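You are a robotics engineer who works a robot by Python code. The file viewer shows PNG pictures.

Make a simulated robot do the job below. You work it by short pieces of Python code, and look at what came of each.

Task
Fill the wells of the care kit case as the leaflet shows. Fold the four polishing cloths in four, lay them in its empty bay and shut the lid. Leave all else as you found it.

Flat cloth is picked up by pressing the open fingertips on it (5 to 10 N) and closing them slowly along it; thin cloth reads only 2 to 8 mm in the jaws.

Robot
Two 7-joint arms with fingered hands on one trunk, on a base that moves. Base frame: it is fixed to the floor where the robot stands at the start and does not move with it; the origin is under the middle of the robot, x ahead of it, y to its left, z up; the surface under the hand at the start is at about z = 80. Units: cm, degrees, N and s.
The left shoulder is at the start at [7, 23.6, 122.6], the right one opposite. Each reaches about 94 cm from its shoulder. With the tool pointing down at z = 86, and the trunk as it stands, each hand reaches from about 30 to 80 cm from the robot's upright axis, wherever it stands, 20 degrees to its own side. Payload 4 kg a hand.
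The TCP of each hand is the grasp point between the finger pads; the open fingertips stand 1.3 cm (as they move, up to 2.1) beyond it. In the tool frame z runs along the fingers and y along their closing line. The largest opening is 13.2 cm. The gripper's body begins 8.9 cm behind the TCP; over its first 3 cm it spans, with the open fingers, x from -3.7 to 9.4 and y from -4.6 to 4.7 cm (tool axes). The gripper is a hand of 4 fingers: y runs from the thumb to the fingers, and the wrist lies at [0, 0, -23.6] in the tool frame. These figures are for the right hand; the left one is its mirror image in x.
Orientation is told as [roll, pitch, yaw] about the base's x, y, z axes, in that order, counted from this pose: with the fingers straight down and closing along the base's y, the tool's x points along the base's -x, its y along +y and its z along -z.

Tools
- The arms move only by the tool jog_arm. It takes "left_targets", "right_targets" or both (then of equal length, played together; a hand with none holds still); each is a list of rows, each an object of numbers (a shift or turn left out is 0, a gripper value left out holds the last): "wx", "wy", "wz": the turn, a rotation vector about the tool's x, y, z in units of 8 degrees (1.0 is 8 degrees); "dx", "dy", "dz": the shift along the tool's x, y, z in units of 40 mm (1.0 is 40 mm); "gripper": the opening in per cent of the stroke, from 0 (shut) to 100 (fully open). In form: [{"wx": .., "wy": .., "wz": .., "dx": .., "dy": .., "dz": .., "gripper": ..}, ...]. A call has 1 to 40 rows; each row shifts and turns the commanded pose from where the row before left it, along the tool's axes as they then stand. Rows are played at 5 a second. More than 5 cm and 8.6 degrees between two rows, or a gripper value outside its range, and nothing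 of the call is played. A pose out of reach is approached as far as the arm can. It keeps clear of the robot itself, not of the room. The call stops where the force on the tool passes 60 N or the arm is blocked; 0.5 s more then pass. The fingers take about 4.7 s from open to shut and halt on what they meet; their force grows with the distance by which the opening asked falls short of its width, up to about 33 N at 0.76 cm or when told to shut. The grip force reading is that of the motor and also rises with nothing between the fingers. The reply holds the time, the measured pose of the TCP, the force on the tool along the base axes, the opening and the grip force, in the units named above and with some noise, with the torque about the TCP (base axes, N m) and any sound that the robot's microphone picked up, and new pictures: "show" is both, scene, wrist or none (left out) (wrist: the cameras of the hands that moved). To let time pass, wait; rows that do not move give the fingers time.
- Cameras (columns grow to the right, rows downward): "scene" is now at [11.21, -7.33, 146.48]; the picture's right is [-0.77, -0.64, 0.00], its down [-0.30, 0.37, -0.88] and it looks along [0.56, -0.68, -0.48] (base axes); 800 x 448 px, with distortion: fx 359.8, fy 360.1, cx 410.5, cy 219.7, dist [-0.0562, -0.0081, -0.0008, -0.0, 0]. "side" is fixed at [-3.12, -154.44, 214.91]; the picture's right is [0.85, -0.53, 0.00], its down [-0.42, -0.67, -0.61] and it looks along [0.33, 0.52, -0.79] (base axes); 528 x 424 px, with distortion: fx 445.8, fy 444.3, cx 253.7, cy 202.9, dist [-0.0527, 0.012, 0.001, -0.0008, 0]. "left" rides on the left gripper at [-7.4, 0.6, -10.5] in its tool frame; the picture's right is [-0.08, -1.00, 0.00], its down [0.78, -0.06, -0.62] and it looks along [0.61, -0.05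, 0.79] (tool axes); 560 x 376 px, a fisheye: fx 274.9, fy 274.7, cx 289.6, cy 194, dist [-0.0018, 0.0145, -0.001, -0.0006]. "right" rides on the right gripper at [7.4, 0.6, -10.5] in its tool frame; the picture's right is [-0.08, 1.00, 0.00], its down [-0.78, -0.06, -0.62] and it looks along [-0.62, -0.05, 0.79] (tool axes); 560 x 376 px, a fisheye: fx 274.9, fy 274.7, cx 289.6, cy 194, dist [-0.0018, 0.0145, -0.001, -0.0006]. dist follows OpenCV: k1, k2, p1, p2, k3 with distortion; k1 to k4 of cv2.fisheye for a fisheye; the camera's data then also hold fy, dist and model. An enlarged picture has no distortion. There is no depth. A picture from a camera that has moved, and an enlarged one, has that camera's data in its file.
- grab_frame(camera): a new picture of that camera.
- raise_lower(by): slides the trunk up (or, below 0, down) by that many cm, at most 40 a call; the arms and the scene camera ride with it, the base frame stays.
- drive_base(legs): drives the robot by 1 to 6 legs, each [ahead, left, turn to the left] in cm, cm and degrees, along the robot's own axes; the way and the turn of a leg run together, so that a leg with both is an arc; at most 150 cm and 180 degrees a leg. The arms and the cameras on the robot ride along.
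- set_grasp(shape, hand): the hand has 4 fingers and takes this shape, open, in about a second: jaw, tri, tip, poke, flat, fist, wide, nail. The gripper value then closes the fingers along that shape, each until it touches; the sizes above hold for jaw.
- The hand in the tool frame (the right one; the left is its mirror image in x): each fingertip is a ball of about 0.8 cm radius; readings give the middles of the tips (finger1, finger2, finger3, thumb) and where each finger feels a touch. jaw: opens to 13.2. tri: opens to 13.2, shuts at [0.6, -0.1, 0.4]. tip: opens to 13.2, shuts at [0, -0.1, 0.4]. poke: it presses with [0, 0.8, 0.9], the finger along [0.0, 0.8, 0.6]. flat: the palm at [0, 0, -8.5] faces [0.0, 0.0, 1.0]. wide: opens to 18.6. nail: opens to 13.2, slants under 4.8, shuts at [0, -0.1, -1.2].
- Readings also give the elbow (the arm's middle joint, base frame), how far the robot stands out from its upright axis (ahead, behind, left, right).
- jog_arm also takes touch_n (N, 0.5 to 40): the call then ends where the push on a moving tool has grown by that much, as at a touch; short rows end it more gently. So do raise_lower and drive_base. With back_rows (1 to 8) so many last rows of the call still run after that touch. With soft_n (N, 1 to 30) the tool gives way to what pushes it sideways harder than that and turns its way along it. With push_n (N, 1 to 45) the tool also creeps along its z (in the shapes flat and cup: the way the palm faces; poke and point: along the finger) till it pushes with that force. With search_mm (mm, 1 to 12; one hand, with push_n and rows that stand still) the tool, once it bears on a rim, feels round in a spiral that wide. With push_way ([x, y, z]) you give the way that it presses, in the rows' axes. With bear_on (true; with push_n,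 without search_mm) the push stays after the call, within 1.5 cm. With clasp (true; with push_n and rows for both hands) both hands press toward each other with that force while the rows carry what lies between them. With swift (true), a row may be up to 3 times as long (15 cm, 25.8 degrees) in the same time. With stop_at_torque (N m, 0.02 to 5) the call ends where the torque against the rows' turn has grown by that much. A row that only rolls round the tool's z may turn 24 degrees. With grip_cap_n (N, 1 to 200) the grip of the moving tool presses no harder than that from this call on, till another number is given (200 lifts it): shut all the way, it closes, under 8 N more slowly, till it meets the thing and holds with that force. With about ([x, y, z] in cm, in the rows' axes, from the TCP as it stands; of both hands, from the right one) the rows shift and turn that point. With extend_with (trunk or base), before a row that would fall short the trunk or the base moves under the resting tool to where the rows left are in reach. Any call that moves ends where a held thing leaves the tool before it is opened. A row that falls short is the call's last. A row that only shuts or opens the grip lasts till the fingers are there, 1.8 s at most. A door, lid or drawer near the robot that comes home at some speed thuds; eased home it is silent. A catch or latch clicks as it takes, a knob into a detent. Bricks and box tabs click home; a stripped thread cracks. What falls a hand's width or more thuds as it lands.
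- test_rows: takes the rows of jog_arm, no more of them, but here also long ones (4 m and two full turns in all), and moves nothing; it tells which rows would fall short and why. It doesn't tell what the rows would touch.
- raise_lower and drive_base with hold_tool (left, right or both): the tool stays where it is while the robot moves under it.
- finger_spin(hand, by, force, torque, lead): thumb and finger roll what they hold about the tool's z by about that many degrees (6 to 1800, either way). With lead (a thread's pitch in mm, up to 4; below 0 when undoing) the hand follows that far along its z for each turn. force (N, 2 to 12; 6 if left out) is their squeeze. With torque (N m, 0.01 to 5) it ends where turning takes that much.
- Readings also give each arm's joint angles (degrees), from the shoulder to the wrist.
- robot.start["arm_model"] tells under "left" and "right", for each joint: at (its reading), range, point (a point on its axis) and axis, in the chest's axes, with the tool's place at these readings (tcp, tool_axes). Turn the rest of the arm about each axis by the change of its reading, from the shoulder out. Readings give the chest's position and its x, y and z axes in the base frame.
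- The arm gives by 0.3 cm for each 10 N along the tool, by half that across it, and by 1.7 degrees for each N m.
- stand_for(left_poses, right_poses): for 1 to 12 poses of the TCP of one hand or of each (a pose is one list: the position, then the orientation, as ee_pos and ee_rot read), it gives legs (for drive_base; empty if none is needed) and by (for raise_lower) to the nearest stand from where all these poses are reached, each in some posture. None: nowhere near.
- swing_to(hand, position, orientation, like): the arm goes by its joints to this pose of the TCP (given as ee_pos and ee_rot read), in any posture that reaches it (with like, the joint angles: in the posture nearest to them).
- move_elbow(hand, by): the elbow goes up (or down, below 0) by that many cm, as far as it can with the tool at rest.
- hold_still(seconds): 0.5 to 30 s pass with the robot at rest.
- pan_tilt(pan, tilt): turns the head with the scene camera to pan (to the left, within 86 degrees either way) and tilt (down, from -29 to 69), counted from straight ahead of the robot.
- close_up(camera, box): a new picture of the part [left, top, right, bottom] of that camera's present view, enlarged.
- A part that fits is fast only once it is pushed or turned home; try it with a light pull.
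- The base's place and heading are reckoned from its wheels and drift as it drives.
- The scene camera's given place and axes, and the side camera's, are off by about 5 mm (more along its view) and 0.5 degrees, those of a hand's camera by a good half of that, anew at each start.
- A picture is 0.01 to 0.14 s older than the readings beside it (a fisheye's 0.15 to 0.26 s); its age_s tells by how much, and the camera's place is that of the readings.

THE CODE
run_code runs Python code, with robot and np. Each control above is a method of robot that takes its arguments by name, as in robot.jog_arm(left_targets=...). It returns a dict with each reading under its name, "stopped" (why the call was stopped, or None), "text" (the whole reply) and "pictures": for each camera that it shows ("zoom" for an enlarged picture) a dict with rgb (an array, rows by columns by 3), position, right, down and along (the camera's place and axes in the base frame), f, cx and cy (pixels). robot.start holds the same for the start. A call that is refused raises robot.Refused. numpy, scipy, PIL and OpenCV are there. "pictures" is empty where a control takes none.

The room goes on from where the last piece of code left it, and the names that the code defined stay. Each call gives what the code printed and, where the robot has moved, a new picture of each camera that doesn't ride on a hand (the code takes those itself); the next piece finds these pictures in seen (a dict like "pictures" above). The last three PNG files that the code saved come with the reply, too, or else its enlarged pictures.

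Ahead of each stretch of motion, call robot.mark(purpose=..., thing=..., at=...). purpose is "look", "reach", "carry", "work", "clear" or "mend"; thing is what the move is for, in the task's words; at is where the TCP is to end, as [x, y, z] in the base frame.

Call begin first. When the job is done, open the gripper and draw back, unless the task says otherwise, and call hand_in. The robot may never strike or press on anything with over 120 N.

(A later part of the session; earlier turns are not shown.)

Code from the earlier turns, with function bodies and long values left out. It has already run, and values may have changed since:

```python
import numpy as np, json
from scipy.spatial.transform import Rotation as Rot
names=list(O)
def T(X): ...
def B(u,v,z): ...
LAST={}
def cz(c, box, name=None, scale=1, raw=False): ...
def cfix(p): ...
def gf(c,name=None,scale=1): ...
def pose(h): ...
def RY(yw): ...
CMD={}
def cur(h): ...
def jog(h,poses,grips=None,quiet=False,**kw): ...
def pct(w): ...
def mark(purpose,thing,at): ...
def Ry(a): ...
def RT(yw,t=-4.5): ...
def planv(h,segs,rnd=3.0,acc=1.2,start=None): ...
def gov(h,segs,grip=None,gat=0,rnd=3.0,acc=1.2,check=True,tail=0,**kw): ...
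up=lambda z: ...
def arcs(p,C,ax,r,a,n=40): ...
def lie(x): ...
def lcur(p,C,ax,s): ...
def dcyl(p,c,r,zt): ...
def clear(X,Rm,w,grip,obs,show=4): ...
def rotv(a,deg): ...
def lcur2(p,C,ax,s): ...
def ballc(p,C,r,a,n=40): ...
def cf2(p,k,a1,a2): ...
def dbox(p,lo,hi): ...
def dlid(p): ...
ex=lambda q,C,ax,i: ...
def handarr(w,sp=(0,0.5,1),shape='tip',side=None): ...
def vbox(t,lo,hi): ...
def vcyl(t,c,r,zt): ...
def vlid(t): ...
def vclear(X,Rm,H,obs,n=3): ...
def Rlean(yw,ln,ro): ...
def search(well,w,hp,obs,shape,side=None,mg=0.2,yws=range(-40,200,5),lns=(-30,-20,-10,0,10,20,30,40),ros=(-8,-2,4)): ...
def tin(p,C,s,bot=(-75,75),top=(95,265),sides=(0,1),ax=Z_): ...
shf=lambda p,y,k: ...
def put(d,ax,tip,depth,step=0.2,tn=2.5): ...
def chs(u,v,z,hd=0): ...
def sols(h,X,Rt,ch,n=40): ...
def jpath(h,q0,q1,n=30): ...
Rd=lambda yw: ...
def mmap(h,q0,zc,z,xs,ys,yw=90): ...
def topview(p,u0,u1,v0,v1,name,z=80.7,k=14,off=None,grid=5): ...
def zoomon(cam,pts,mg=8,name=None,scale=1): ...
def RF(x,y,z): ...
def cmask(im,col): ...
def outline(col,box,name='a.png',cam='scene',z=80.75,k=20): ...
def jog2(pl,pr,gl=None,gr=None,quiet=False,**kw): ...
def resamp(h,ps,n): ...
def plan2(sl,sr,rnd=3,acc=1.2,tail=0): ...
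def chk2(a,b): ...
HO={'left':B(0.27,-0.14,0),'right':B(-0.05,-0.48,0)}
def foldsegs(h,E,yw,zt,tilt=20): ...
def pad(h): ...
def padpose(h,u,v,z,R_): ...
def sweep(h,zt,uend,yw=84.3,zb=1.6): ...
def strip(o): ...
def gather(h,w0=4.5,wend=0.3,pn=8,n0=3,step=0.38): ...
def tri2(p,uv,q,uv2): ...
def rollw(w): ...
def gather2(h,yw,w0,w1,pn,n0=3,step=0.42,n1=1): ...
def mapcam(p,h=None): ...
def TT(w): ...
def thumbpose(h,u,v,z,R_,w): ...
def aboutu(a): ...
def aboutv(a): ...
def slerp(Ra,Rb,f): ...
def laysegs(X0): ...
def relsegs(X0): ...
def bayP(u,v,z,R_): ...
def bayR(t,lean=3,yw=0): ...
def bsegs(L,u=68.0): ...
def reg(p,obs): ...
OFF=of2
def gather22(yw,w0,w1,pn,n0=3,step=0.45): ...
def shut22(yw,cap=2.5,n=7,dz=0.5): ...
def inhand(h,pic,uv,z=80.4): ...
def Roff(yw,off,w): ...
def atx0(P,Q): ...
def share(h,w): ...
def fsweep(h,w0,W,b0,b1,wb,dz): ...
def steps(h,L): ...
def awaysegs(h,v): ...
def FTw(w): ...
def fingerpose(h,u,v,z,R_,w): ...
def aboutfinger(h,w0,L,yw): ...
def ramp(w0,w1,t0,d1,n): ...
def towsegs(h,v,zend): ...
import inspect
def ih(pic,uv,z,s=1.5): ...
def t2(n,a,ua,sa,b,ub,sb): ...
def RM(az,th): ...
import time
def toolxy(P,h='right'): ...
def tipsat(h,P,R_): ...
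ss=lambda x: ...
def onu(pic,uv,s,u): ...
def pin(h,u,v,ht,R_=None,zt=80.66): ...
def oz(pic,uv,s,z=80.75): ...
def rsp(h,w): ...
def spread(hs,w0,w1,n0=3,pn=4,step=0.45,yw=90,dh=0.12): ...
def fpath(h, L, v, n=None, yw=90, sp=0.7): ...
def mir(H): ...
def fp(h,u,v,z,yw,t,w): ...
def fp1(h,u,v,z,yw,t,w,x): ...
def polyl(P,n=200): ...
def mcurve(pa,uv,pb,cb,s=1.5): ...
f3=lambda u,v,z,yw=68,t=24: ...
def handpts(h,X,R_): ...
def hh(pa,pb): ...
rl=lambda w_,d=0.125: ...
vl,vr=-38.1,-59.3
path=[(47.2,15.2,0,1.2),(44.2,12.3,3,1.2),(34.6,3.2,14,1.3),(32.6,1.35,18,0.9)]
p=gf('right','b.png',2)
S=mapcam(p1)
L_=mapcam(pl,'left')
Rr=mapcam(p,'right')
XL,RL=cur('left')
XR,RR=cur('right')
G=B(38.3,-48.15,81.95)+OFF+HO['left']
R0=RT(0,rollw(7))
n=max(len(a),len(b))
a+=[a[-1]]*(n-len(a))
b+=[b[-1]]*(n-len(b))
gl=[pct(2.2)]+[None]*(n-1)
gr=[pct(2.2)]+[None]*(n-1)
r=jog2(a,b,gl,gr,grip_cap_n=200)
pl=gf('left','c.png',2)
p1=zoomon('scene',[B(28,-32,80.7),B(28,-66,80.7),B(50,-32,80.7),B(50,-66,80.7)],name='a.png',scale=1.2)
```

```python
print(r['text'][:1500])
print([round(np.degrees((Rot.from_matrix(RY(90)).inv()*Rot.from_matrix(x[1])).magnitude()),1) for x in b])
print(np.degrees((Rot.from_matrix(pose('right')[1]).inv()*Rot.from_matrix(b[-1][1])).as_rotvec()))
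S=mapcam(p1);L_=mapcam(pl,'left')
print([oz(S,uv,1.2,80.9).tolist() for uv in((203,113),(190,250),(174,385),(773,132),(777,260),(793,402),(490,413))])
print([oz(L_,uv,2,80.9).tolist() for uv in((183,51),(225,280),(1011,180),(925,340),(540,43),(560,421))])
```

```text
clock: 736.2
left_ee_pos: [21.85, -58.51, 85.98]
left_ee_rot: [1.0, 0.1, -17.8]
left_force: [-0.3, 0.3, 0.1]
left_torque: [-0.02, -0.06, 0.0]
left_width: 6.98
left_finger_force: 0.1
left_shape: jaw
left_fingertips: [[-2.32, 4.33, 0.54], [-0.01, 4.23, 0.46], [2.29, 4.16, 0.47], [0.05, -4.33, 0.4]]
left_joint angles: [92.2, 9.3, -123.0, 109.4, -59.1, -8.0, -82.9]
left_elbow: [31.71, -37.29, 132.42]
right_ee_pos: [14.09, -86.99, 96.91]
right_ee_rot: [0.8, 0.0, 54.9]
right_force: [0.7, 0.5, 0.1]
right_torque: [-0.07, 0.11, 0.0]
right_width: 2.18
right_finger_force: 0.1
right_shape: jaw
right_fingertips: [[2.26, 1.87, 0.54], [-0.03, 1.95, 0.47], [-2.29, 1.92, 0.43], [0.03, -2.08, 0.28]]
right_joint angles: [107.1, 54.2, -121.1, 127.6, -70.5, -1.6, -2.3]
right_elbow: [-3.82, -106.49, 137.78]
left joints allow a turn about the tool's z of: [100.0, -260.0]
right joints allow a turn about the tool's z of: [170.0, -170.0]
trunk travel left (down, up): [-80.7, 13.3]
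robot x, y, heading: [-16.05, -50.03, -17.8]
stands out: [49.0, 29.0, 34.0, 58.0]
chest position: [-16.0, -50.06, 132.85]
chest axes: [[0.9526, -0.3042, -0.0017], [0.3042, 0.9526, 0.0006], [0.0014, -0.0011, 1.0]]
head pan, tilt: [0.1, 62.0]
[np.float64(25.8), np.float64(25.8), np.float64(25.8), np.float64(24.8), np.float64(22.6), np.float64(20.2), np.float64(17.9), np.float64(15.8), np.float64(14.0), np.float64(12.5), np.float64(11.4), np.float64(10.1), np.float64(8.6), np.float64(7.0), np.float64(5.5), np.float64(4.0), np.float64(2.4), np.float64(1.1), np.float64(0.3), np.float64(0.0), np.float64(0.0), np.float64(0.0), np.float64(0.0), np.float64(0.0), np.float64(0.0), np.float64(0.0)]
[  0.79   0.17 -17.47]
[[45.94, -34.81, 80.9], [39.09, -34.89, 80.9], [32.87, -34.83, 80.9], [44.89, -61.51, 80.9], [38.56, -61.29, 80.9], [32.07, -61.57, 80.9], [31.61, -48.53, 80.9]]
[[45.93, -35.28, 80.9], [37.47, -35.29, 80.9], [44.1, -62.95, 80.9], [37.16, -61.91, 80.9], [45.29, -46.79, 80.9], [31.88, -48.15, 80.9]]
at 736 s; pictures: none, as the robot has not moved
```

```python
R0=np.diag([-1.,1.,-1.])
CMD.clear()
for h in('left','right'): print(np.degrees((Rot.from_matrix(pose(h)[1]).inv()*Rot.from_matrix(RY(0 if h=='left' else 90))).as_rotvec()).round(1))
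# names used by helpers as globals
import types
used=set()
for n_,f in list(globals().items()):
    if isinstance(f,types.FunctionType):
        def names(c):
            s=set(c.co_names)
            for k_ in c.co_consts:
                if isinstance(k_,types.CodeType): s|=names(k_)
            return s
        used|={(x) for x in names(f.__code__) if x in globals() and not isinstance(globals()[x],(types.FunctionType,types.ModuleType,type))}
print(sorted(used))
```

```text
[ 1.  -0.1 -0.2]
[  0.8   0.1 -17.5]
['AM', 'CMD', 'CORR', 'D', 'ERR', 'FT', 'G3', 'G4', 'HO', 'HOFF', 'HUE', 'Hj2', 'L', 'LAST', 'M', 'MC', 'MD', 'O', 'OFF', 'POSE1', 'R0', 'R1', 'ROFF', 'RTB', 'RcL', 'Rm', 'SBT', 'TH', 'TIPN', 'TQ0', 'Uv', 'Vv', 'W', 'Wt', 'X', 'ZF', 'Z_', 'Zl', 'bf', 'bt', 'c_', 'cams', 'cn', 'fd', 'full', 'lev', 'pcL', 'r_', 'rk', 'rng', 'robot', 'rv0', 'sil', 'tg', 'tgl', 'w', 'x', 'ywS']
at 736 s; pictures: none, as the robot has not moved
```

```python
for n_,f in list(globals().items()):
    if isinstance(f,types.FunctionType) and f.__code__.co_filename.startswith('code'):
        s=names(f.__code__)&{'G3','G4','W','X','w','L','Rm','x','D','O','R1','c_','r_','CORR','tg','cn','full'}
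        if s: print(n_,s,end='; ')
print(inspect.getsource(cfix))
```

```text
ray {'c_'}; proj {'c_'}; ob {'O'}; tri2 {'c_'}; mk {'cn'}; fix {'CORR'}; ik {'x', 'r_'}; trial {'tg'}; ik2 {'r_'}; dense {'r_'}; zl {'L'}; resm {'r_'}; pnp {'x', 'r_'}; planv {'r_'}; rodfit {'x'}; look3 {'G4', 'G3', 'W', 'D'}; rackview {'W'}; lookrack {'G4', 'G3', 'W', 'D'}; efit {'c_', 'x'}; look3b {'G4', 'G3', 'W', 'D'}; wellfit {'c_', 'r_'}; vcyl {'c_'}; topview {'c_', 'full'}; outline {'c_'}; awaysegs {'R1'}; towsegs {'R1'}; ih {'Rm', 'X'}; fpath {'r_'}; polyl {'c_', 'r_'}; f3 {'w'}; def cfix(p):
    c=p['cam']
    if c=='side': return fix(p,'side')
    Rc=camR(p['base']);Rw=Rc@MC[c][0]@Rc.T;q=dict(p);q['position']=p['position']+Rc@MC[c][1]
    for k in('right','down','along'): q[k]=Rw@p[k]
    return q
at 736 s; pictures: none, as the robot has not moved
```

```python
yw=-1.0;G=B(38.5,-48.45,81.95)+OFF+HO['left']
mark('work','orange polishing cloth',G)
r=gov('left',[(G,RT(yw,rollw(7)),0.9)],acc=0.6)
r=gather2('left',yw,7,1.3,5.5,n0=3,n1=0)
pl=gf('left','c.png',2)
```

```text
t=737.9 stopped=None
 left T=[ 38.76 -49.4   81.96] rot=[ 0.9   0.1  -0.57] F=[-0.54 -0.28  0.5 ] w=6.98 gf=0.1 q=[  88    8 -126  104  -56  -10  -86]
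 left joints allow a turn about the tool's z of: [90.0, -270.0]
t=742.4 stopped=None
 left T=[ 38.73 -49.4   81.53] rot=[ 2.6   0.1  -0.57] F=[-0.79 -0.15  4.5 ] w=1.15 gf=8.4 q=[  87    6 -126  102  -58  -10  -86]
 left joints allow a turn about the tool's z of: [90.0, -270.0]
[[-2.29, 0.91, 0.32], [-0.05, 1.24, 0.49], [2.25, 0.96, 0.25], [0.05, -0.69, -0.12]]
at 742 s; pictures: scene, side, c.png
```

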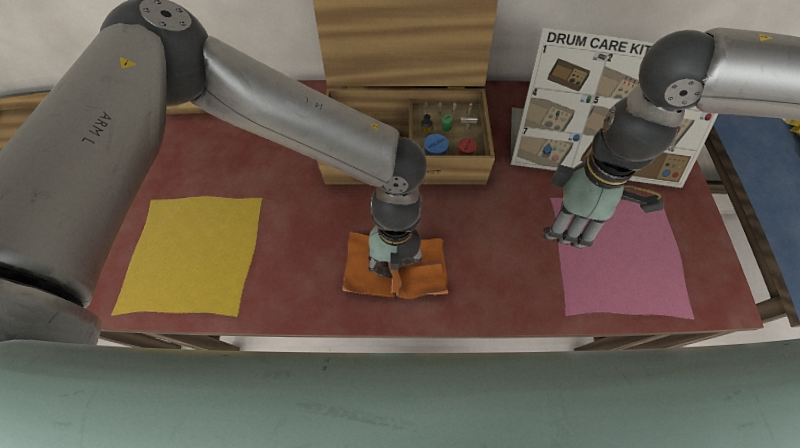

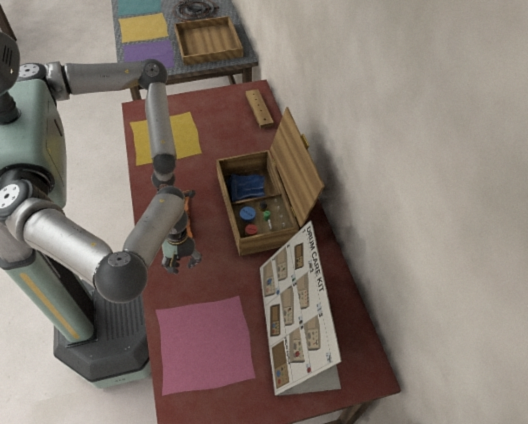

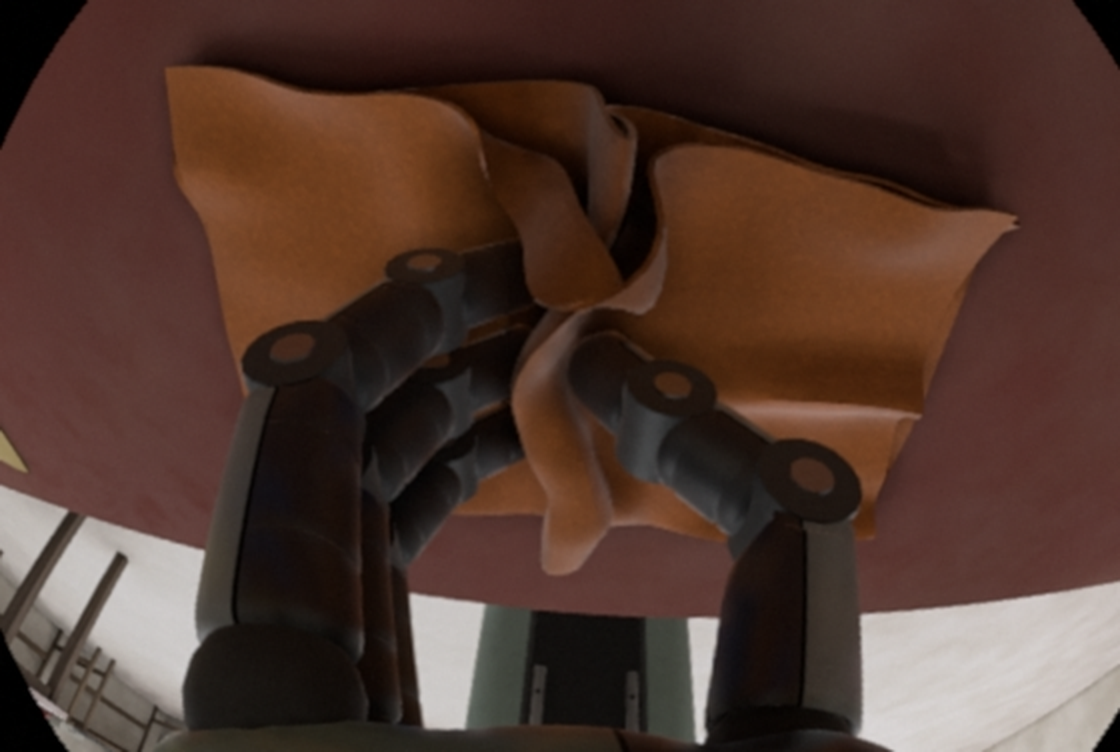

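```python
X,_=pose('left');CMD.pop('left',None);Rq=RT(yw,-1.0)
r=jog('left',[(X+up(0.55),Rq)]*8,[None,0]+[None]*6,grip_cap_n=2.5);print(r['left_fingertips'])
tp=np.array(r['left_fingertips']);gap=np.linalg.norm(tp[1]-tp[3])-1.6;print('gap',round(gap,2))
if gap>0.25 and not r['stopped']:
    mark('carry','orange polishing cloth',X+up(7.5))
    r=gov('left',[(X+up(7.5),Rq,1.2)],acc=0.4)
pl=gf('left','c.png',2)
p1=zoomon('scene',[B(28,-34,80.7),B(28,-62,80.7),B(50,-34,80.7),B(50,-62,80.7)],name='a.png',scale=1.2)
```

```text
t=744.2 stopped=None
 left T=[ 38.79 -49.42  81.97] rot=[ 1.2  -0.4  -1.07] F=[-0.35  0.1   0.4 ] w=0.8 gf=2.6 q=[  88    7 -126  104  -57  -11  -87]
 left joints allow a turn about the tool's z of: [90.0, -270.0]
[[-2.36, 1.14, 0.44], [0.06, 1.11, 0.45], [2.33, 0.95, 0.36], [-0.01, -1.04, 0.2]]
gap 0.57
t=746.3 stopped=None
 left T=[ 38.71 -49.42  88.95] rot=[ 1.1  -0.3  -1.07] F=[-0.73 -0.02 -0.1 ] w=0.77 gf=2.6 q=[  95   10 -120  112  -62   -6  -82]
 left joints allow a turn about the tool's z of: [100.0, -260.0]
at 746 s; pictures: scene, side, c.png, a.png
```

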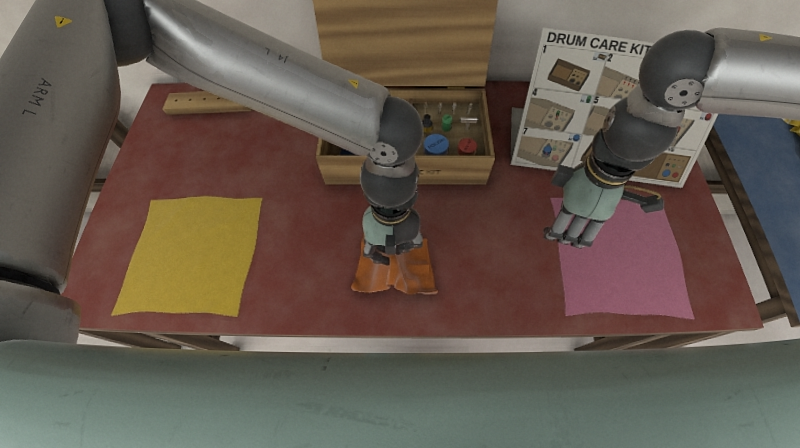

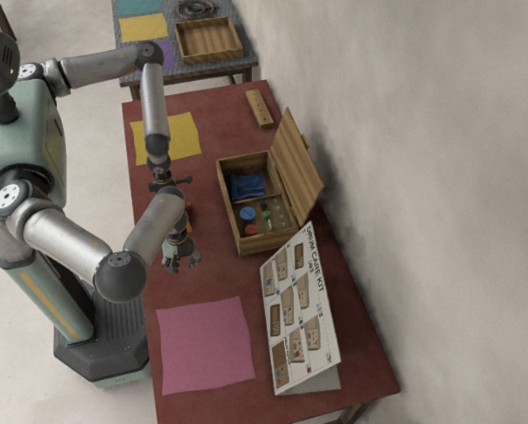

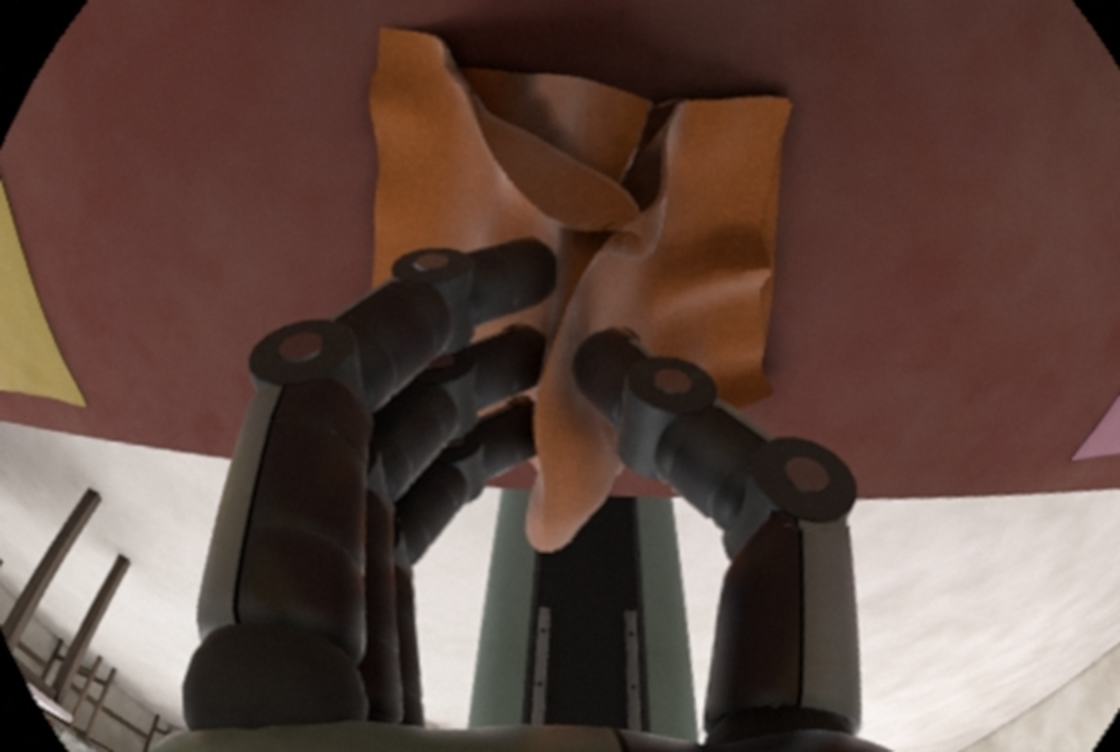

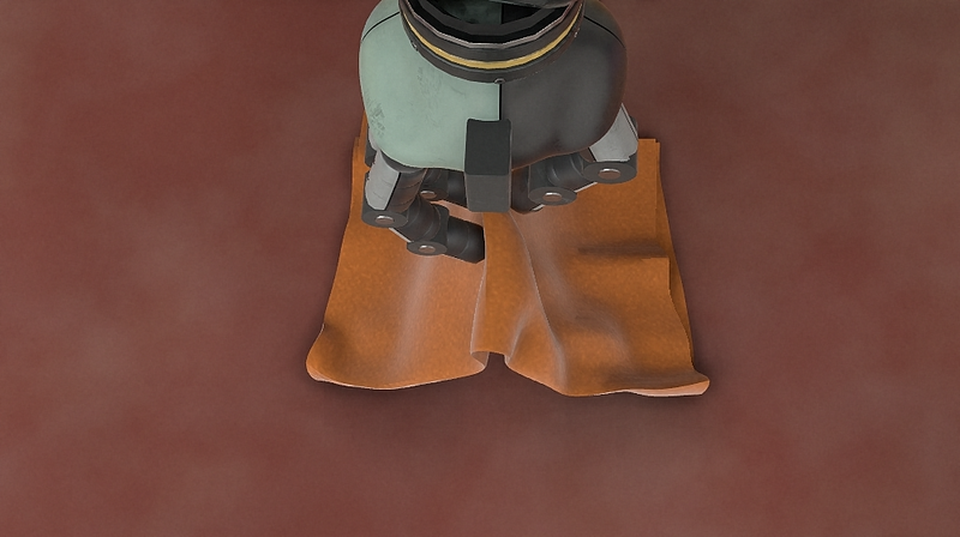

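```python
X,Rq=cur('left');Gc=B(49,-30,98.6)
mark('carry','orange polishing cloth',bayP(68,-44.5,85,bayR(0,3,8)))
r=gov('left',[(X+up(7.5),Rq,1.6),(B(42,-42,98.6),Rq,2.2),(Gc,RT(0,0),2.4)],rnd=3,acc=0.5)
time.sleep(1.0)
pl=gf('left','c.png',2)
p1=zoomon('scene',[B(40,-22,82),B(40,-38,82),B(58,-22,82),B(58,-38,82),B(49,-30,102)],name='a.png',scale=1.2)
p2=zoomon('side',[B(40,-26,82),B(40,-34,82),B(58,-26,82),B(58,-34,82),B(49,-30,104)],name='b.png',scale=1.5)
```

```text
t=747.5 stopped=stopped in row 4 (left hand): the held thing left the tool; the commanded pose is now the measured one
 left T=[ 38.75 -49.43  92.87] rot=[ 1.1  -0.4  -1.07] F=[-0.54  0.04  0.6 ] w=0.16 gf=0.0 q=[  99   11 -117  116  -65   -2  -79]
 left joints allow a turn about the tool's z of: [100.0, -250.0]
 stopped in row 4 (left hand): the held thing left the tool; the commanded pose is now the measured one
at 748 s; pictures: scene, side, c.png, a.png, b.png
```

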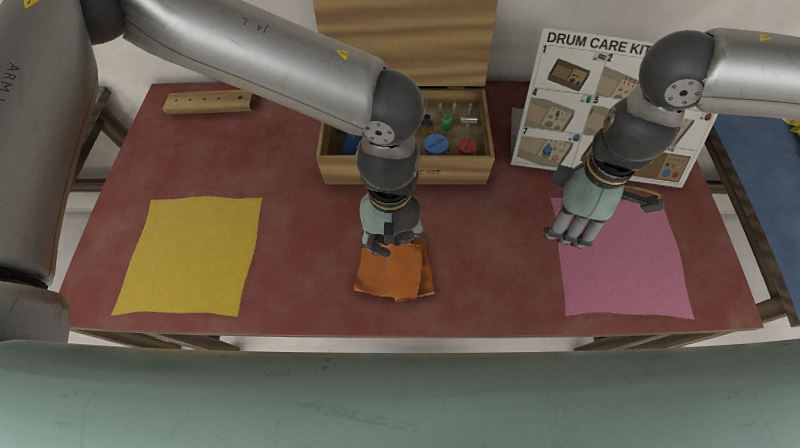

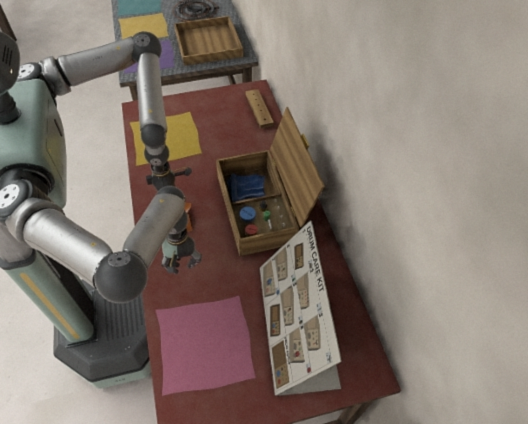

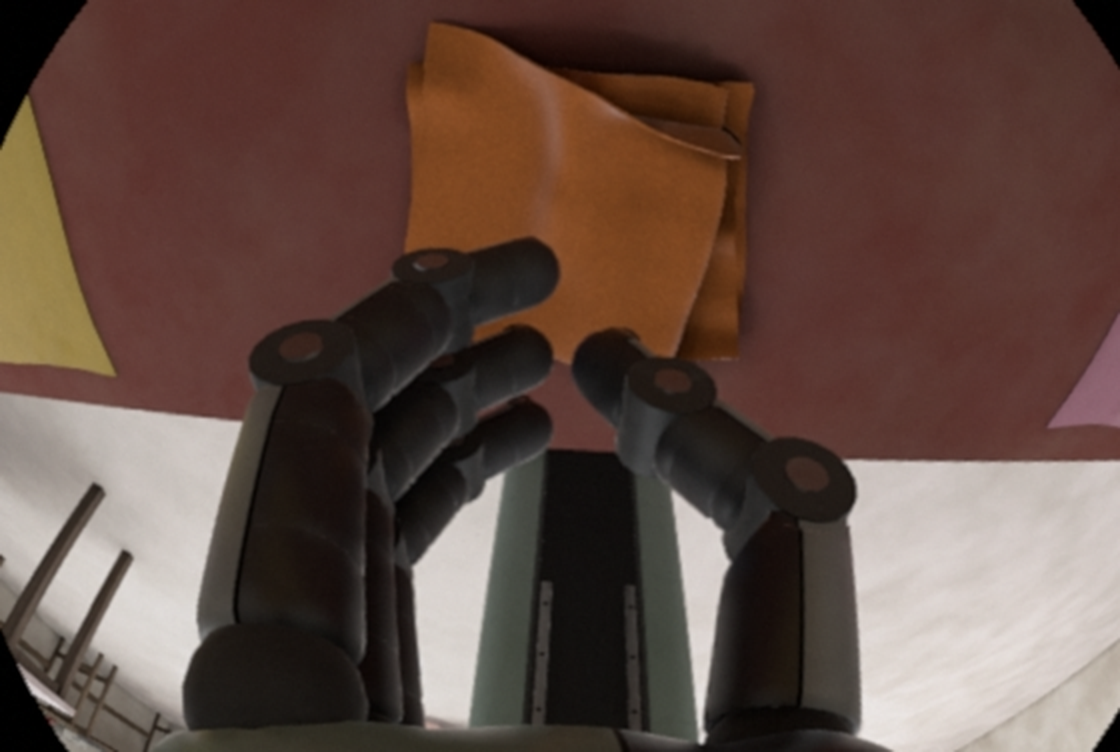

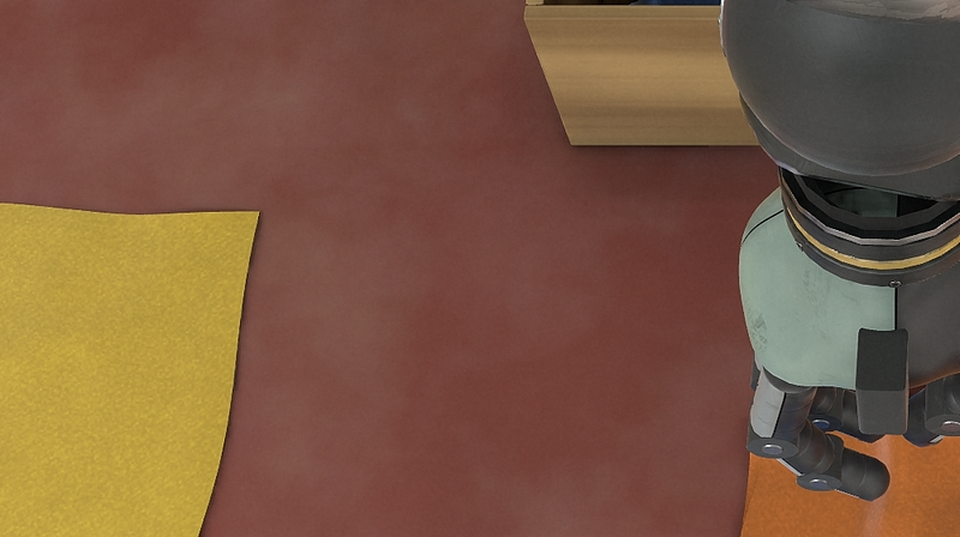

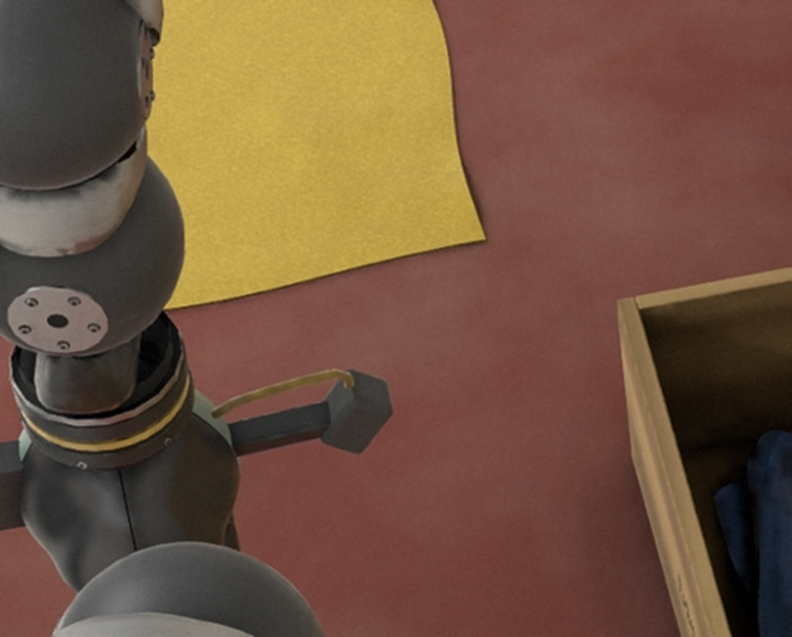

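```python
print(LAST['left_fingertips'])
p1=zoomon('scene',[B(29,-37,80.7),B(29,-59,80.7),B(48,-37,80.7),B(48,-59,80.7)],name='a.png',scale=1.2)
plz=cz('left',[190,0,390,200],'b.png',1.5)
p=gf('right','c.png',2)
```

```text
[[-2.31, 0.98, 0.51], [0.02, 1.03, 0.46], [2.3, 0.99, 0.44], [-0.03, -0.91, 0.32]]
at 748 s; pictures: a.png, b.png, c.png
```

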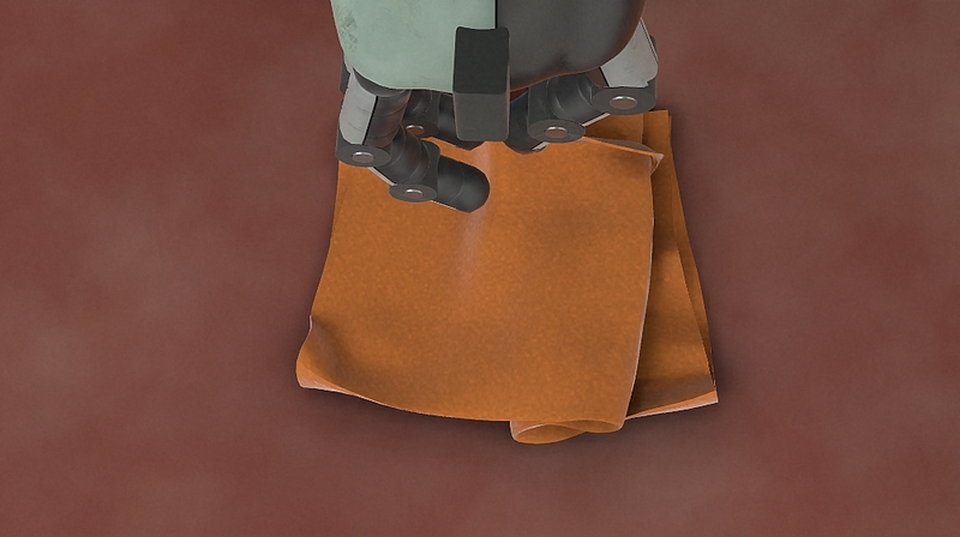

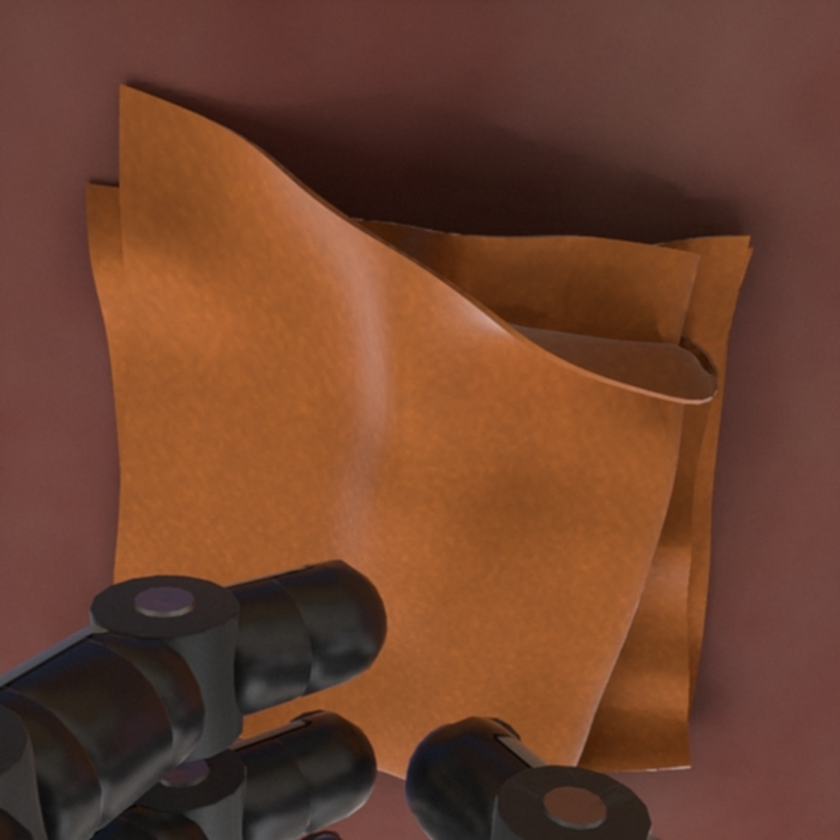

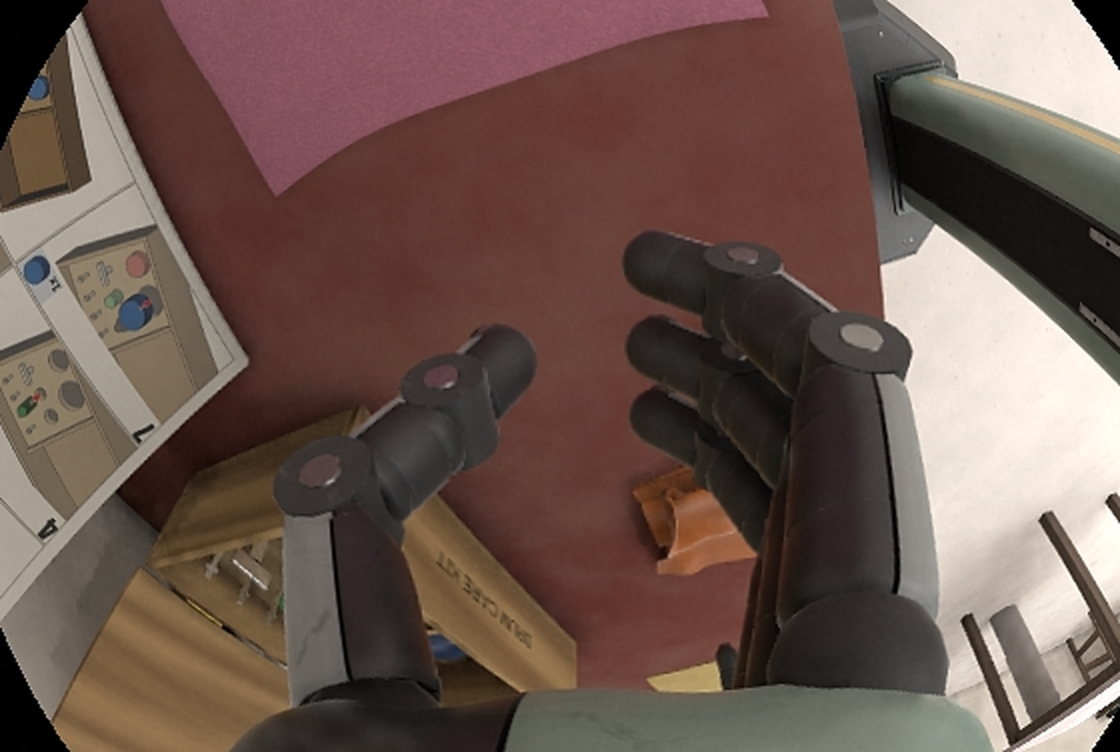

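```python
S=mapcam(p1);Lz=mapcam(plz,'left')
for z in (81.6,82.2):
    print(z,'apex scene',[oz(S,uv,1.2,z).tolist() for uv in((652,175),(653,220),(651,260),(640,350),(622,425))])
    print(z,'apex left ',[oz(Lz,uv,1.5,z).tolist() for uv in((683,405),(672,490),(640,600),(610,680),(580,765))])
print('left end',[oz(S,uv,1.2,80.9).tolist() for uv in((338,160),(328,250),(297,375))],[oz(Lz,uv,1.5,80.9).tolist() for uv in((120,86),(88,185),(120,450))])
print('right end',[oz(S,uv,1.2,80.9).tolist() for uv in((668,111),(690,260),(717,402))],[oz(Lz,uv,1.5,80.9).tolist() for uv in((750,237),(712,500),(690,768))])
print('inner fold',oz(S,(510,428),1.2,81.5))
t2('outer apex far end',S,(662,158),1.2,Lz,(716,385),1.5);t2('inner apex far end',S,(643,115),1.2,Lz,(697,256),1.5)
```

```text
81.6 apex scene [[41.53, -53.8, 81.6], [39.6, -53.8, 81.6], [37.92, -53.7, 81.6], [34.27, -53.21, 81.6], [31.35, -52.5, 81.6]]
81.6 apex left  [[41.28, -54.39, 81.6], [39.39, -54.59, 81.6], [36.55, -54.42, 81.6], [34.18, -54.1, 81.6], [31.32, -53.77, 81.6]]
82.2 apex scene [[41.28, -53.78, 82.2], [39.36, -53.78, 82.2], [37.69, -53.68, 82.2], [34.07, -53.2, 82.2], [31.18, -52.49, 82.2]]
82.2 apex left  [[41.41, -54.23, 82.2], [39.57, -54.42, 82.2], [36.81, -54.26, 82.2], [34.51, -53.95, 82.2], [31.72, -53.62, 82.2]]
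left end [[42.52, -41.04, 80.9], [38.63, -40.89, 80.9], [33.53, -40.02, 80.9]] [[46.18, -42.19, 80.9], [44.52, -41.3, 80.9], [39.21, -41.23, 80.9]]
right end [[44.69, -54.53, 80.9], [38.18, -55.26, 80.9], [32.43, -56.15, 80.9]] [[44.5, -55.19, 80.9], [39.0, -55.83, 80.9], [30.99, -57.26, 80.9]]
inner fold [ 31.27 -48.28  81.5 ]
outer apex far end [ 41.79 -54.17  82.71] 0.55
inner apex far end [ 44.02 -53.46  81.95] 0.46
at 748 s; pictures: none, as the robot has not moved
```

```python
yw=-3.0;w=3.5;Rq=RT(yw,-4.0);CMD.pop('left',None)
G=fingerpose('left',38.9,-50.85,80.3+1.75,Rq,w);print(T(G))
mark('mend','orange polishing cloth',G)
r=gov('left',[(G+up(3),Rq,1.8),(G,Rq,0.6)],grip=pct(w),gat=0,rnd=1.5,acc=0.7,tail=1,grip_cap_n=200)
print(r['left_fingertips'],r['left_torque'])
pl=gf('left','c.png',2)
p1=zoomon('scene',[B(29,-42,80.7),B(29,-60,80.7),B(46,-42,80.7),B(46,-60,80.7)],name='a.png',scale=1.2)
```

```text
[ 39.01 -54.41  82.37]
t=750.4 stopped=None
 left T=[ 39.05 -54.43  82.32] rot=[ 4.    0.   -2.87] F=[-0.63  0.01  0.8 ] w=3.49 gf=0.1 q=[  87   -2 -123   96  -61   -6  -85]
 left joints allow a turn about the tool's z of: [100.0, -260.0]
[[-2.33, 2.5, 0.46], [0.07, 2.56, 0.49], [2.32, 2.5, 0.52], [-0.01, -2.7, 0.4]] [0.0, -0.11, -0.01]
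at 750 s; pictures: scene, side, c.png, a.png
```

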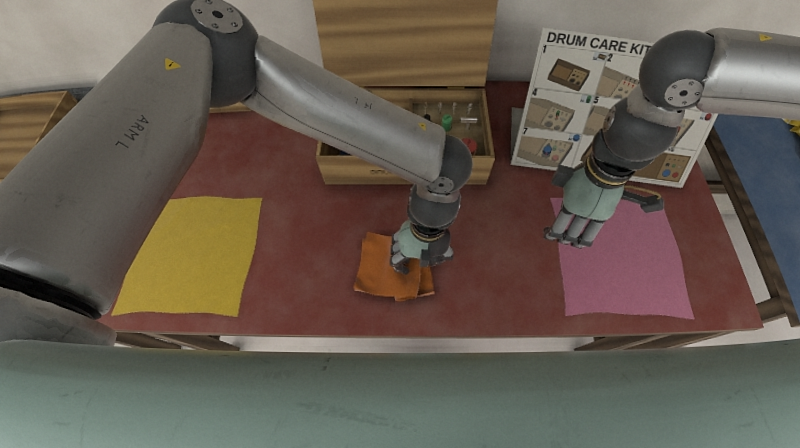

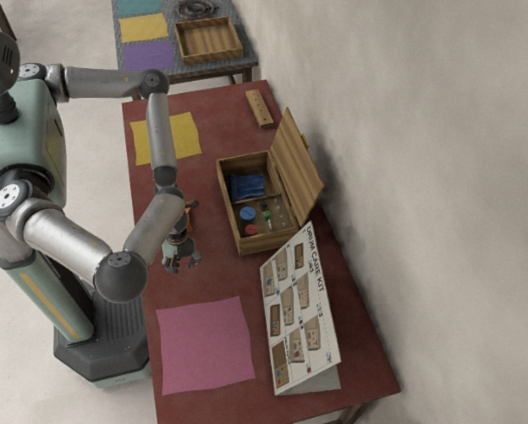

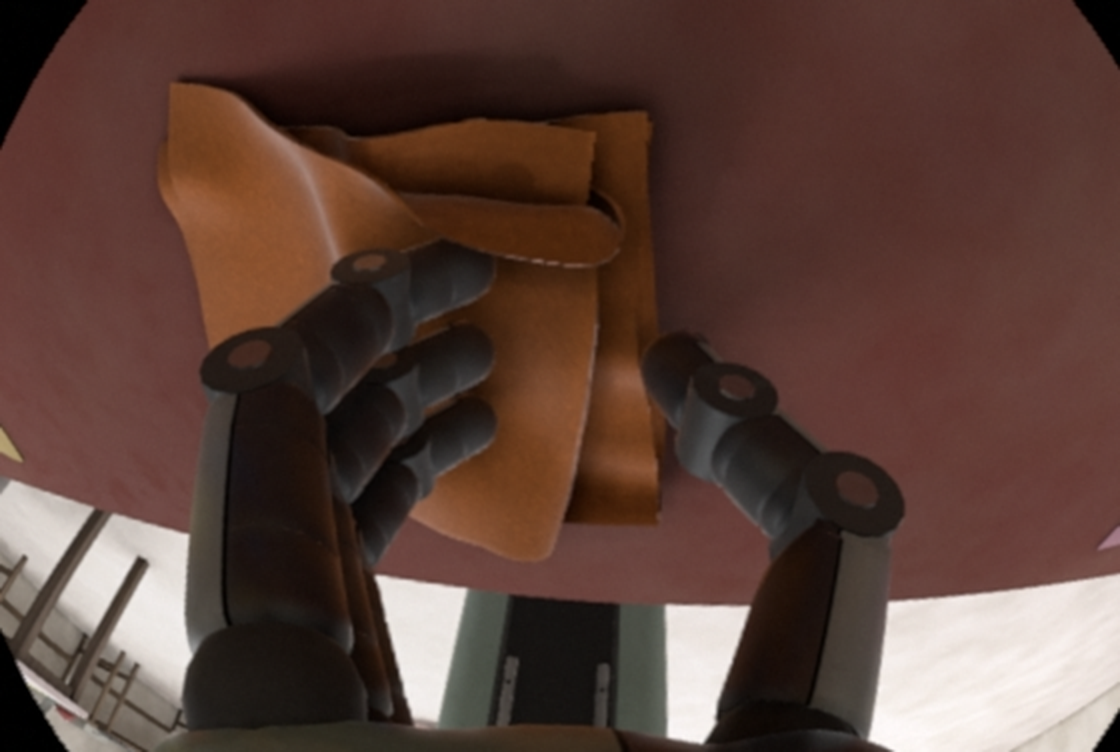

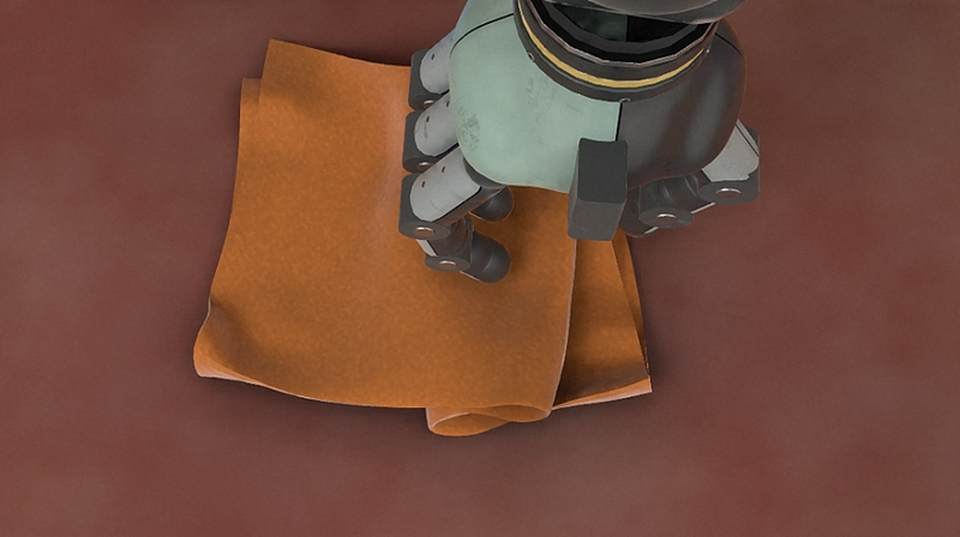

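```python
Lw=[(3.15,-4.4),(2.8,-4.8),(2.45,-5.0),(2.1,-4.5),(1.8,-2.5),(1.5,0.5),(1.25,3.0),(1.25,3.0),(1.25,3.0)]
ps=aboutfinger('left',3.5,[(w_+0.1,t_,0,-0.03) for w_,t_ in Lw],yw)
r=jog('left',ps,[pct(w_) for w_,t_ in Lw],grip_cap_n=4.5);print(r['left_fingertips'])
plz=cz('left',[205,70,365,230],'b.png',1.5)
p1=zoomon('scene',[B(29,-42,80.7),B(29,-60,80.7),B(46,-42,80.7),B(46,-60,80.7)],name='a.png',scale=1.2)
```

```text
t=752.6 stopped=None
 left T=[ 39.06 -53.35  82.57] rot=[-2.8  -0.2  -2.87] F=[-0.44  0.07  0.5 ] w=1.86 gf=4.5 q=[  87    6 -123  102  -55  -10  -89]
 left joints allow a turn about the tool's z of: [90.0, -270.0]
[[-2.3, 1.47, 0.36], [-0.02, 1.7, 0.51], [2.3, 1.46, 0.3], [0.06, -1.51, 0.23]]
at 753 s; pictures: scene, side, b.png, a.png
```

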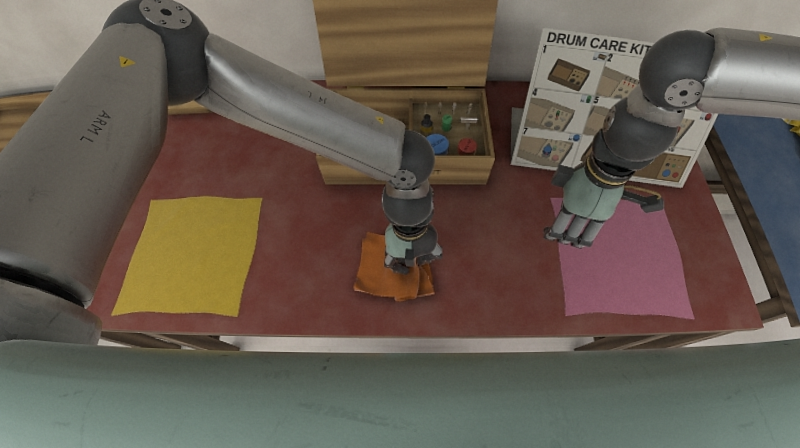

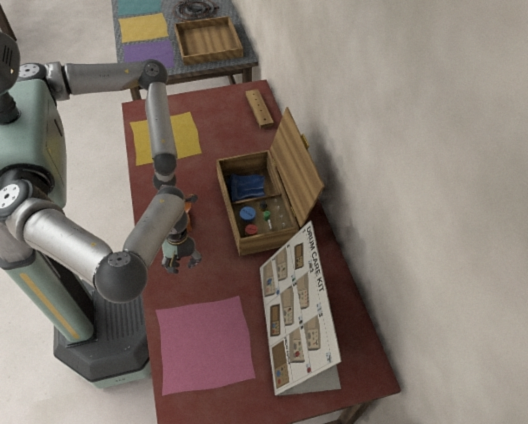

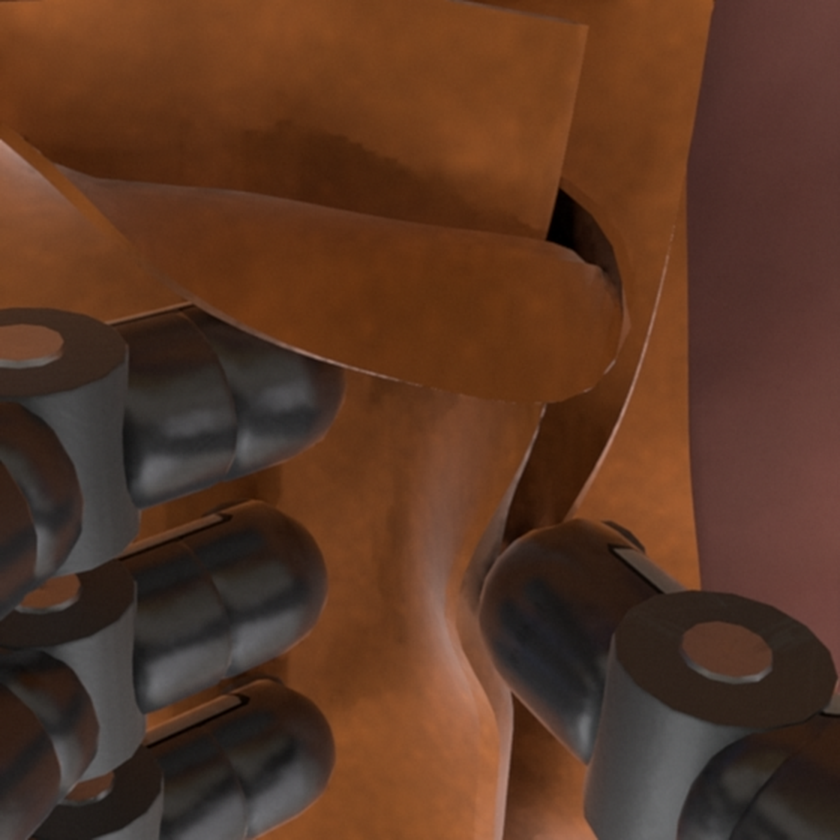

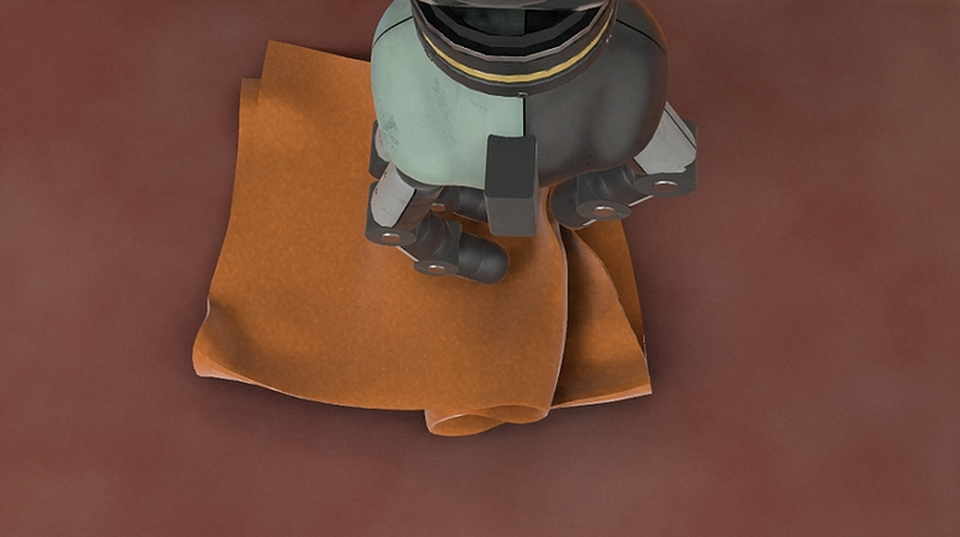

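```python
XL,RL=pose('left');CMD.pop('left',None);w=3.3
a=aboutfinger('left',1.7,[(2.2,3,0,0.1),(2.8,6,0,0.5),(3.3,9,0,1.3)],yw)
PL=fp('left',38.6,-42.6,3.0,-3,22,w)
a+=planv('left',[(a[-1][0]+B(0,1,1.8),RT(-3,14),1.5),(*PL,1.8)],rnd=1.5,acc=0.9,start=a[-1])
PR=fp1('right',37.3,-55.3,3.6,88,20,2.2,-2.3)
b=planv('right',[(PR[0]+B(0,-4,3),PR[1],2.6),(*PR,1.4)],rnd=3,acc=0.9)
n=max(len(a),len(b));a+=[a[-1]]*(n-len(a));b+=[b[-1]]*(n-len(b))
print(n,chk2(a,b),min(hh(x,y)[0] for x,y in zip(a,b)))
mark('mend','orange polishing cloth',PL[0])
r=jog2(a,b,[pct(w)]+[None]*(n-1),[None]*n,grip_cap_n=200)
pl=gf('left','c.png',2);p=gf('right','b.png',2)
p1=zoomon('scene',[B(29,-36,80.7),B(29,-62,80.7),B(48,-36,80.7),B(48,-62,80.7)],name='a.png',scale=1.2)
```

```text
13 True 6.82
t=755.8 stopped=None
 left T=[ 38.82 -45.51  84.64] rot=[-22.     0.3   -3.27] F=[-0.79  0.17  0.6 ] w=3.2 gf=0.0 q=[  86   37 -124  115  -37  -10 -114]
 right T=[ 38.72 -58.88  85.03] rot=[-19.9   -0.1   88.03] F=[-0.16  0.16  0.2 ] w=2.18 gf=0.0 q=[  85   11 -123  120  -69  -40   20]
 left joints allow a turn about the tool's z of: [60.0, -300.0]
 right joints allow a turn about the tool's z of: [150.0, -200.0]
at 756 s; pictures: scene, side, c.png, b.png, a.png
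```

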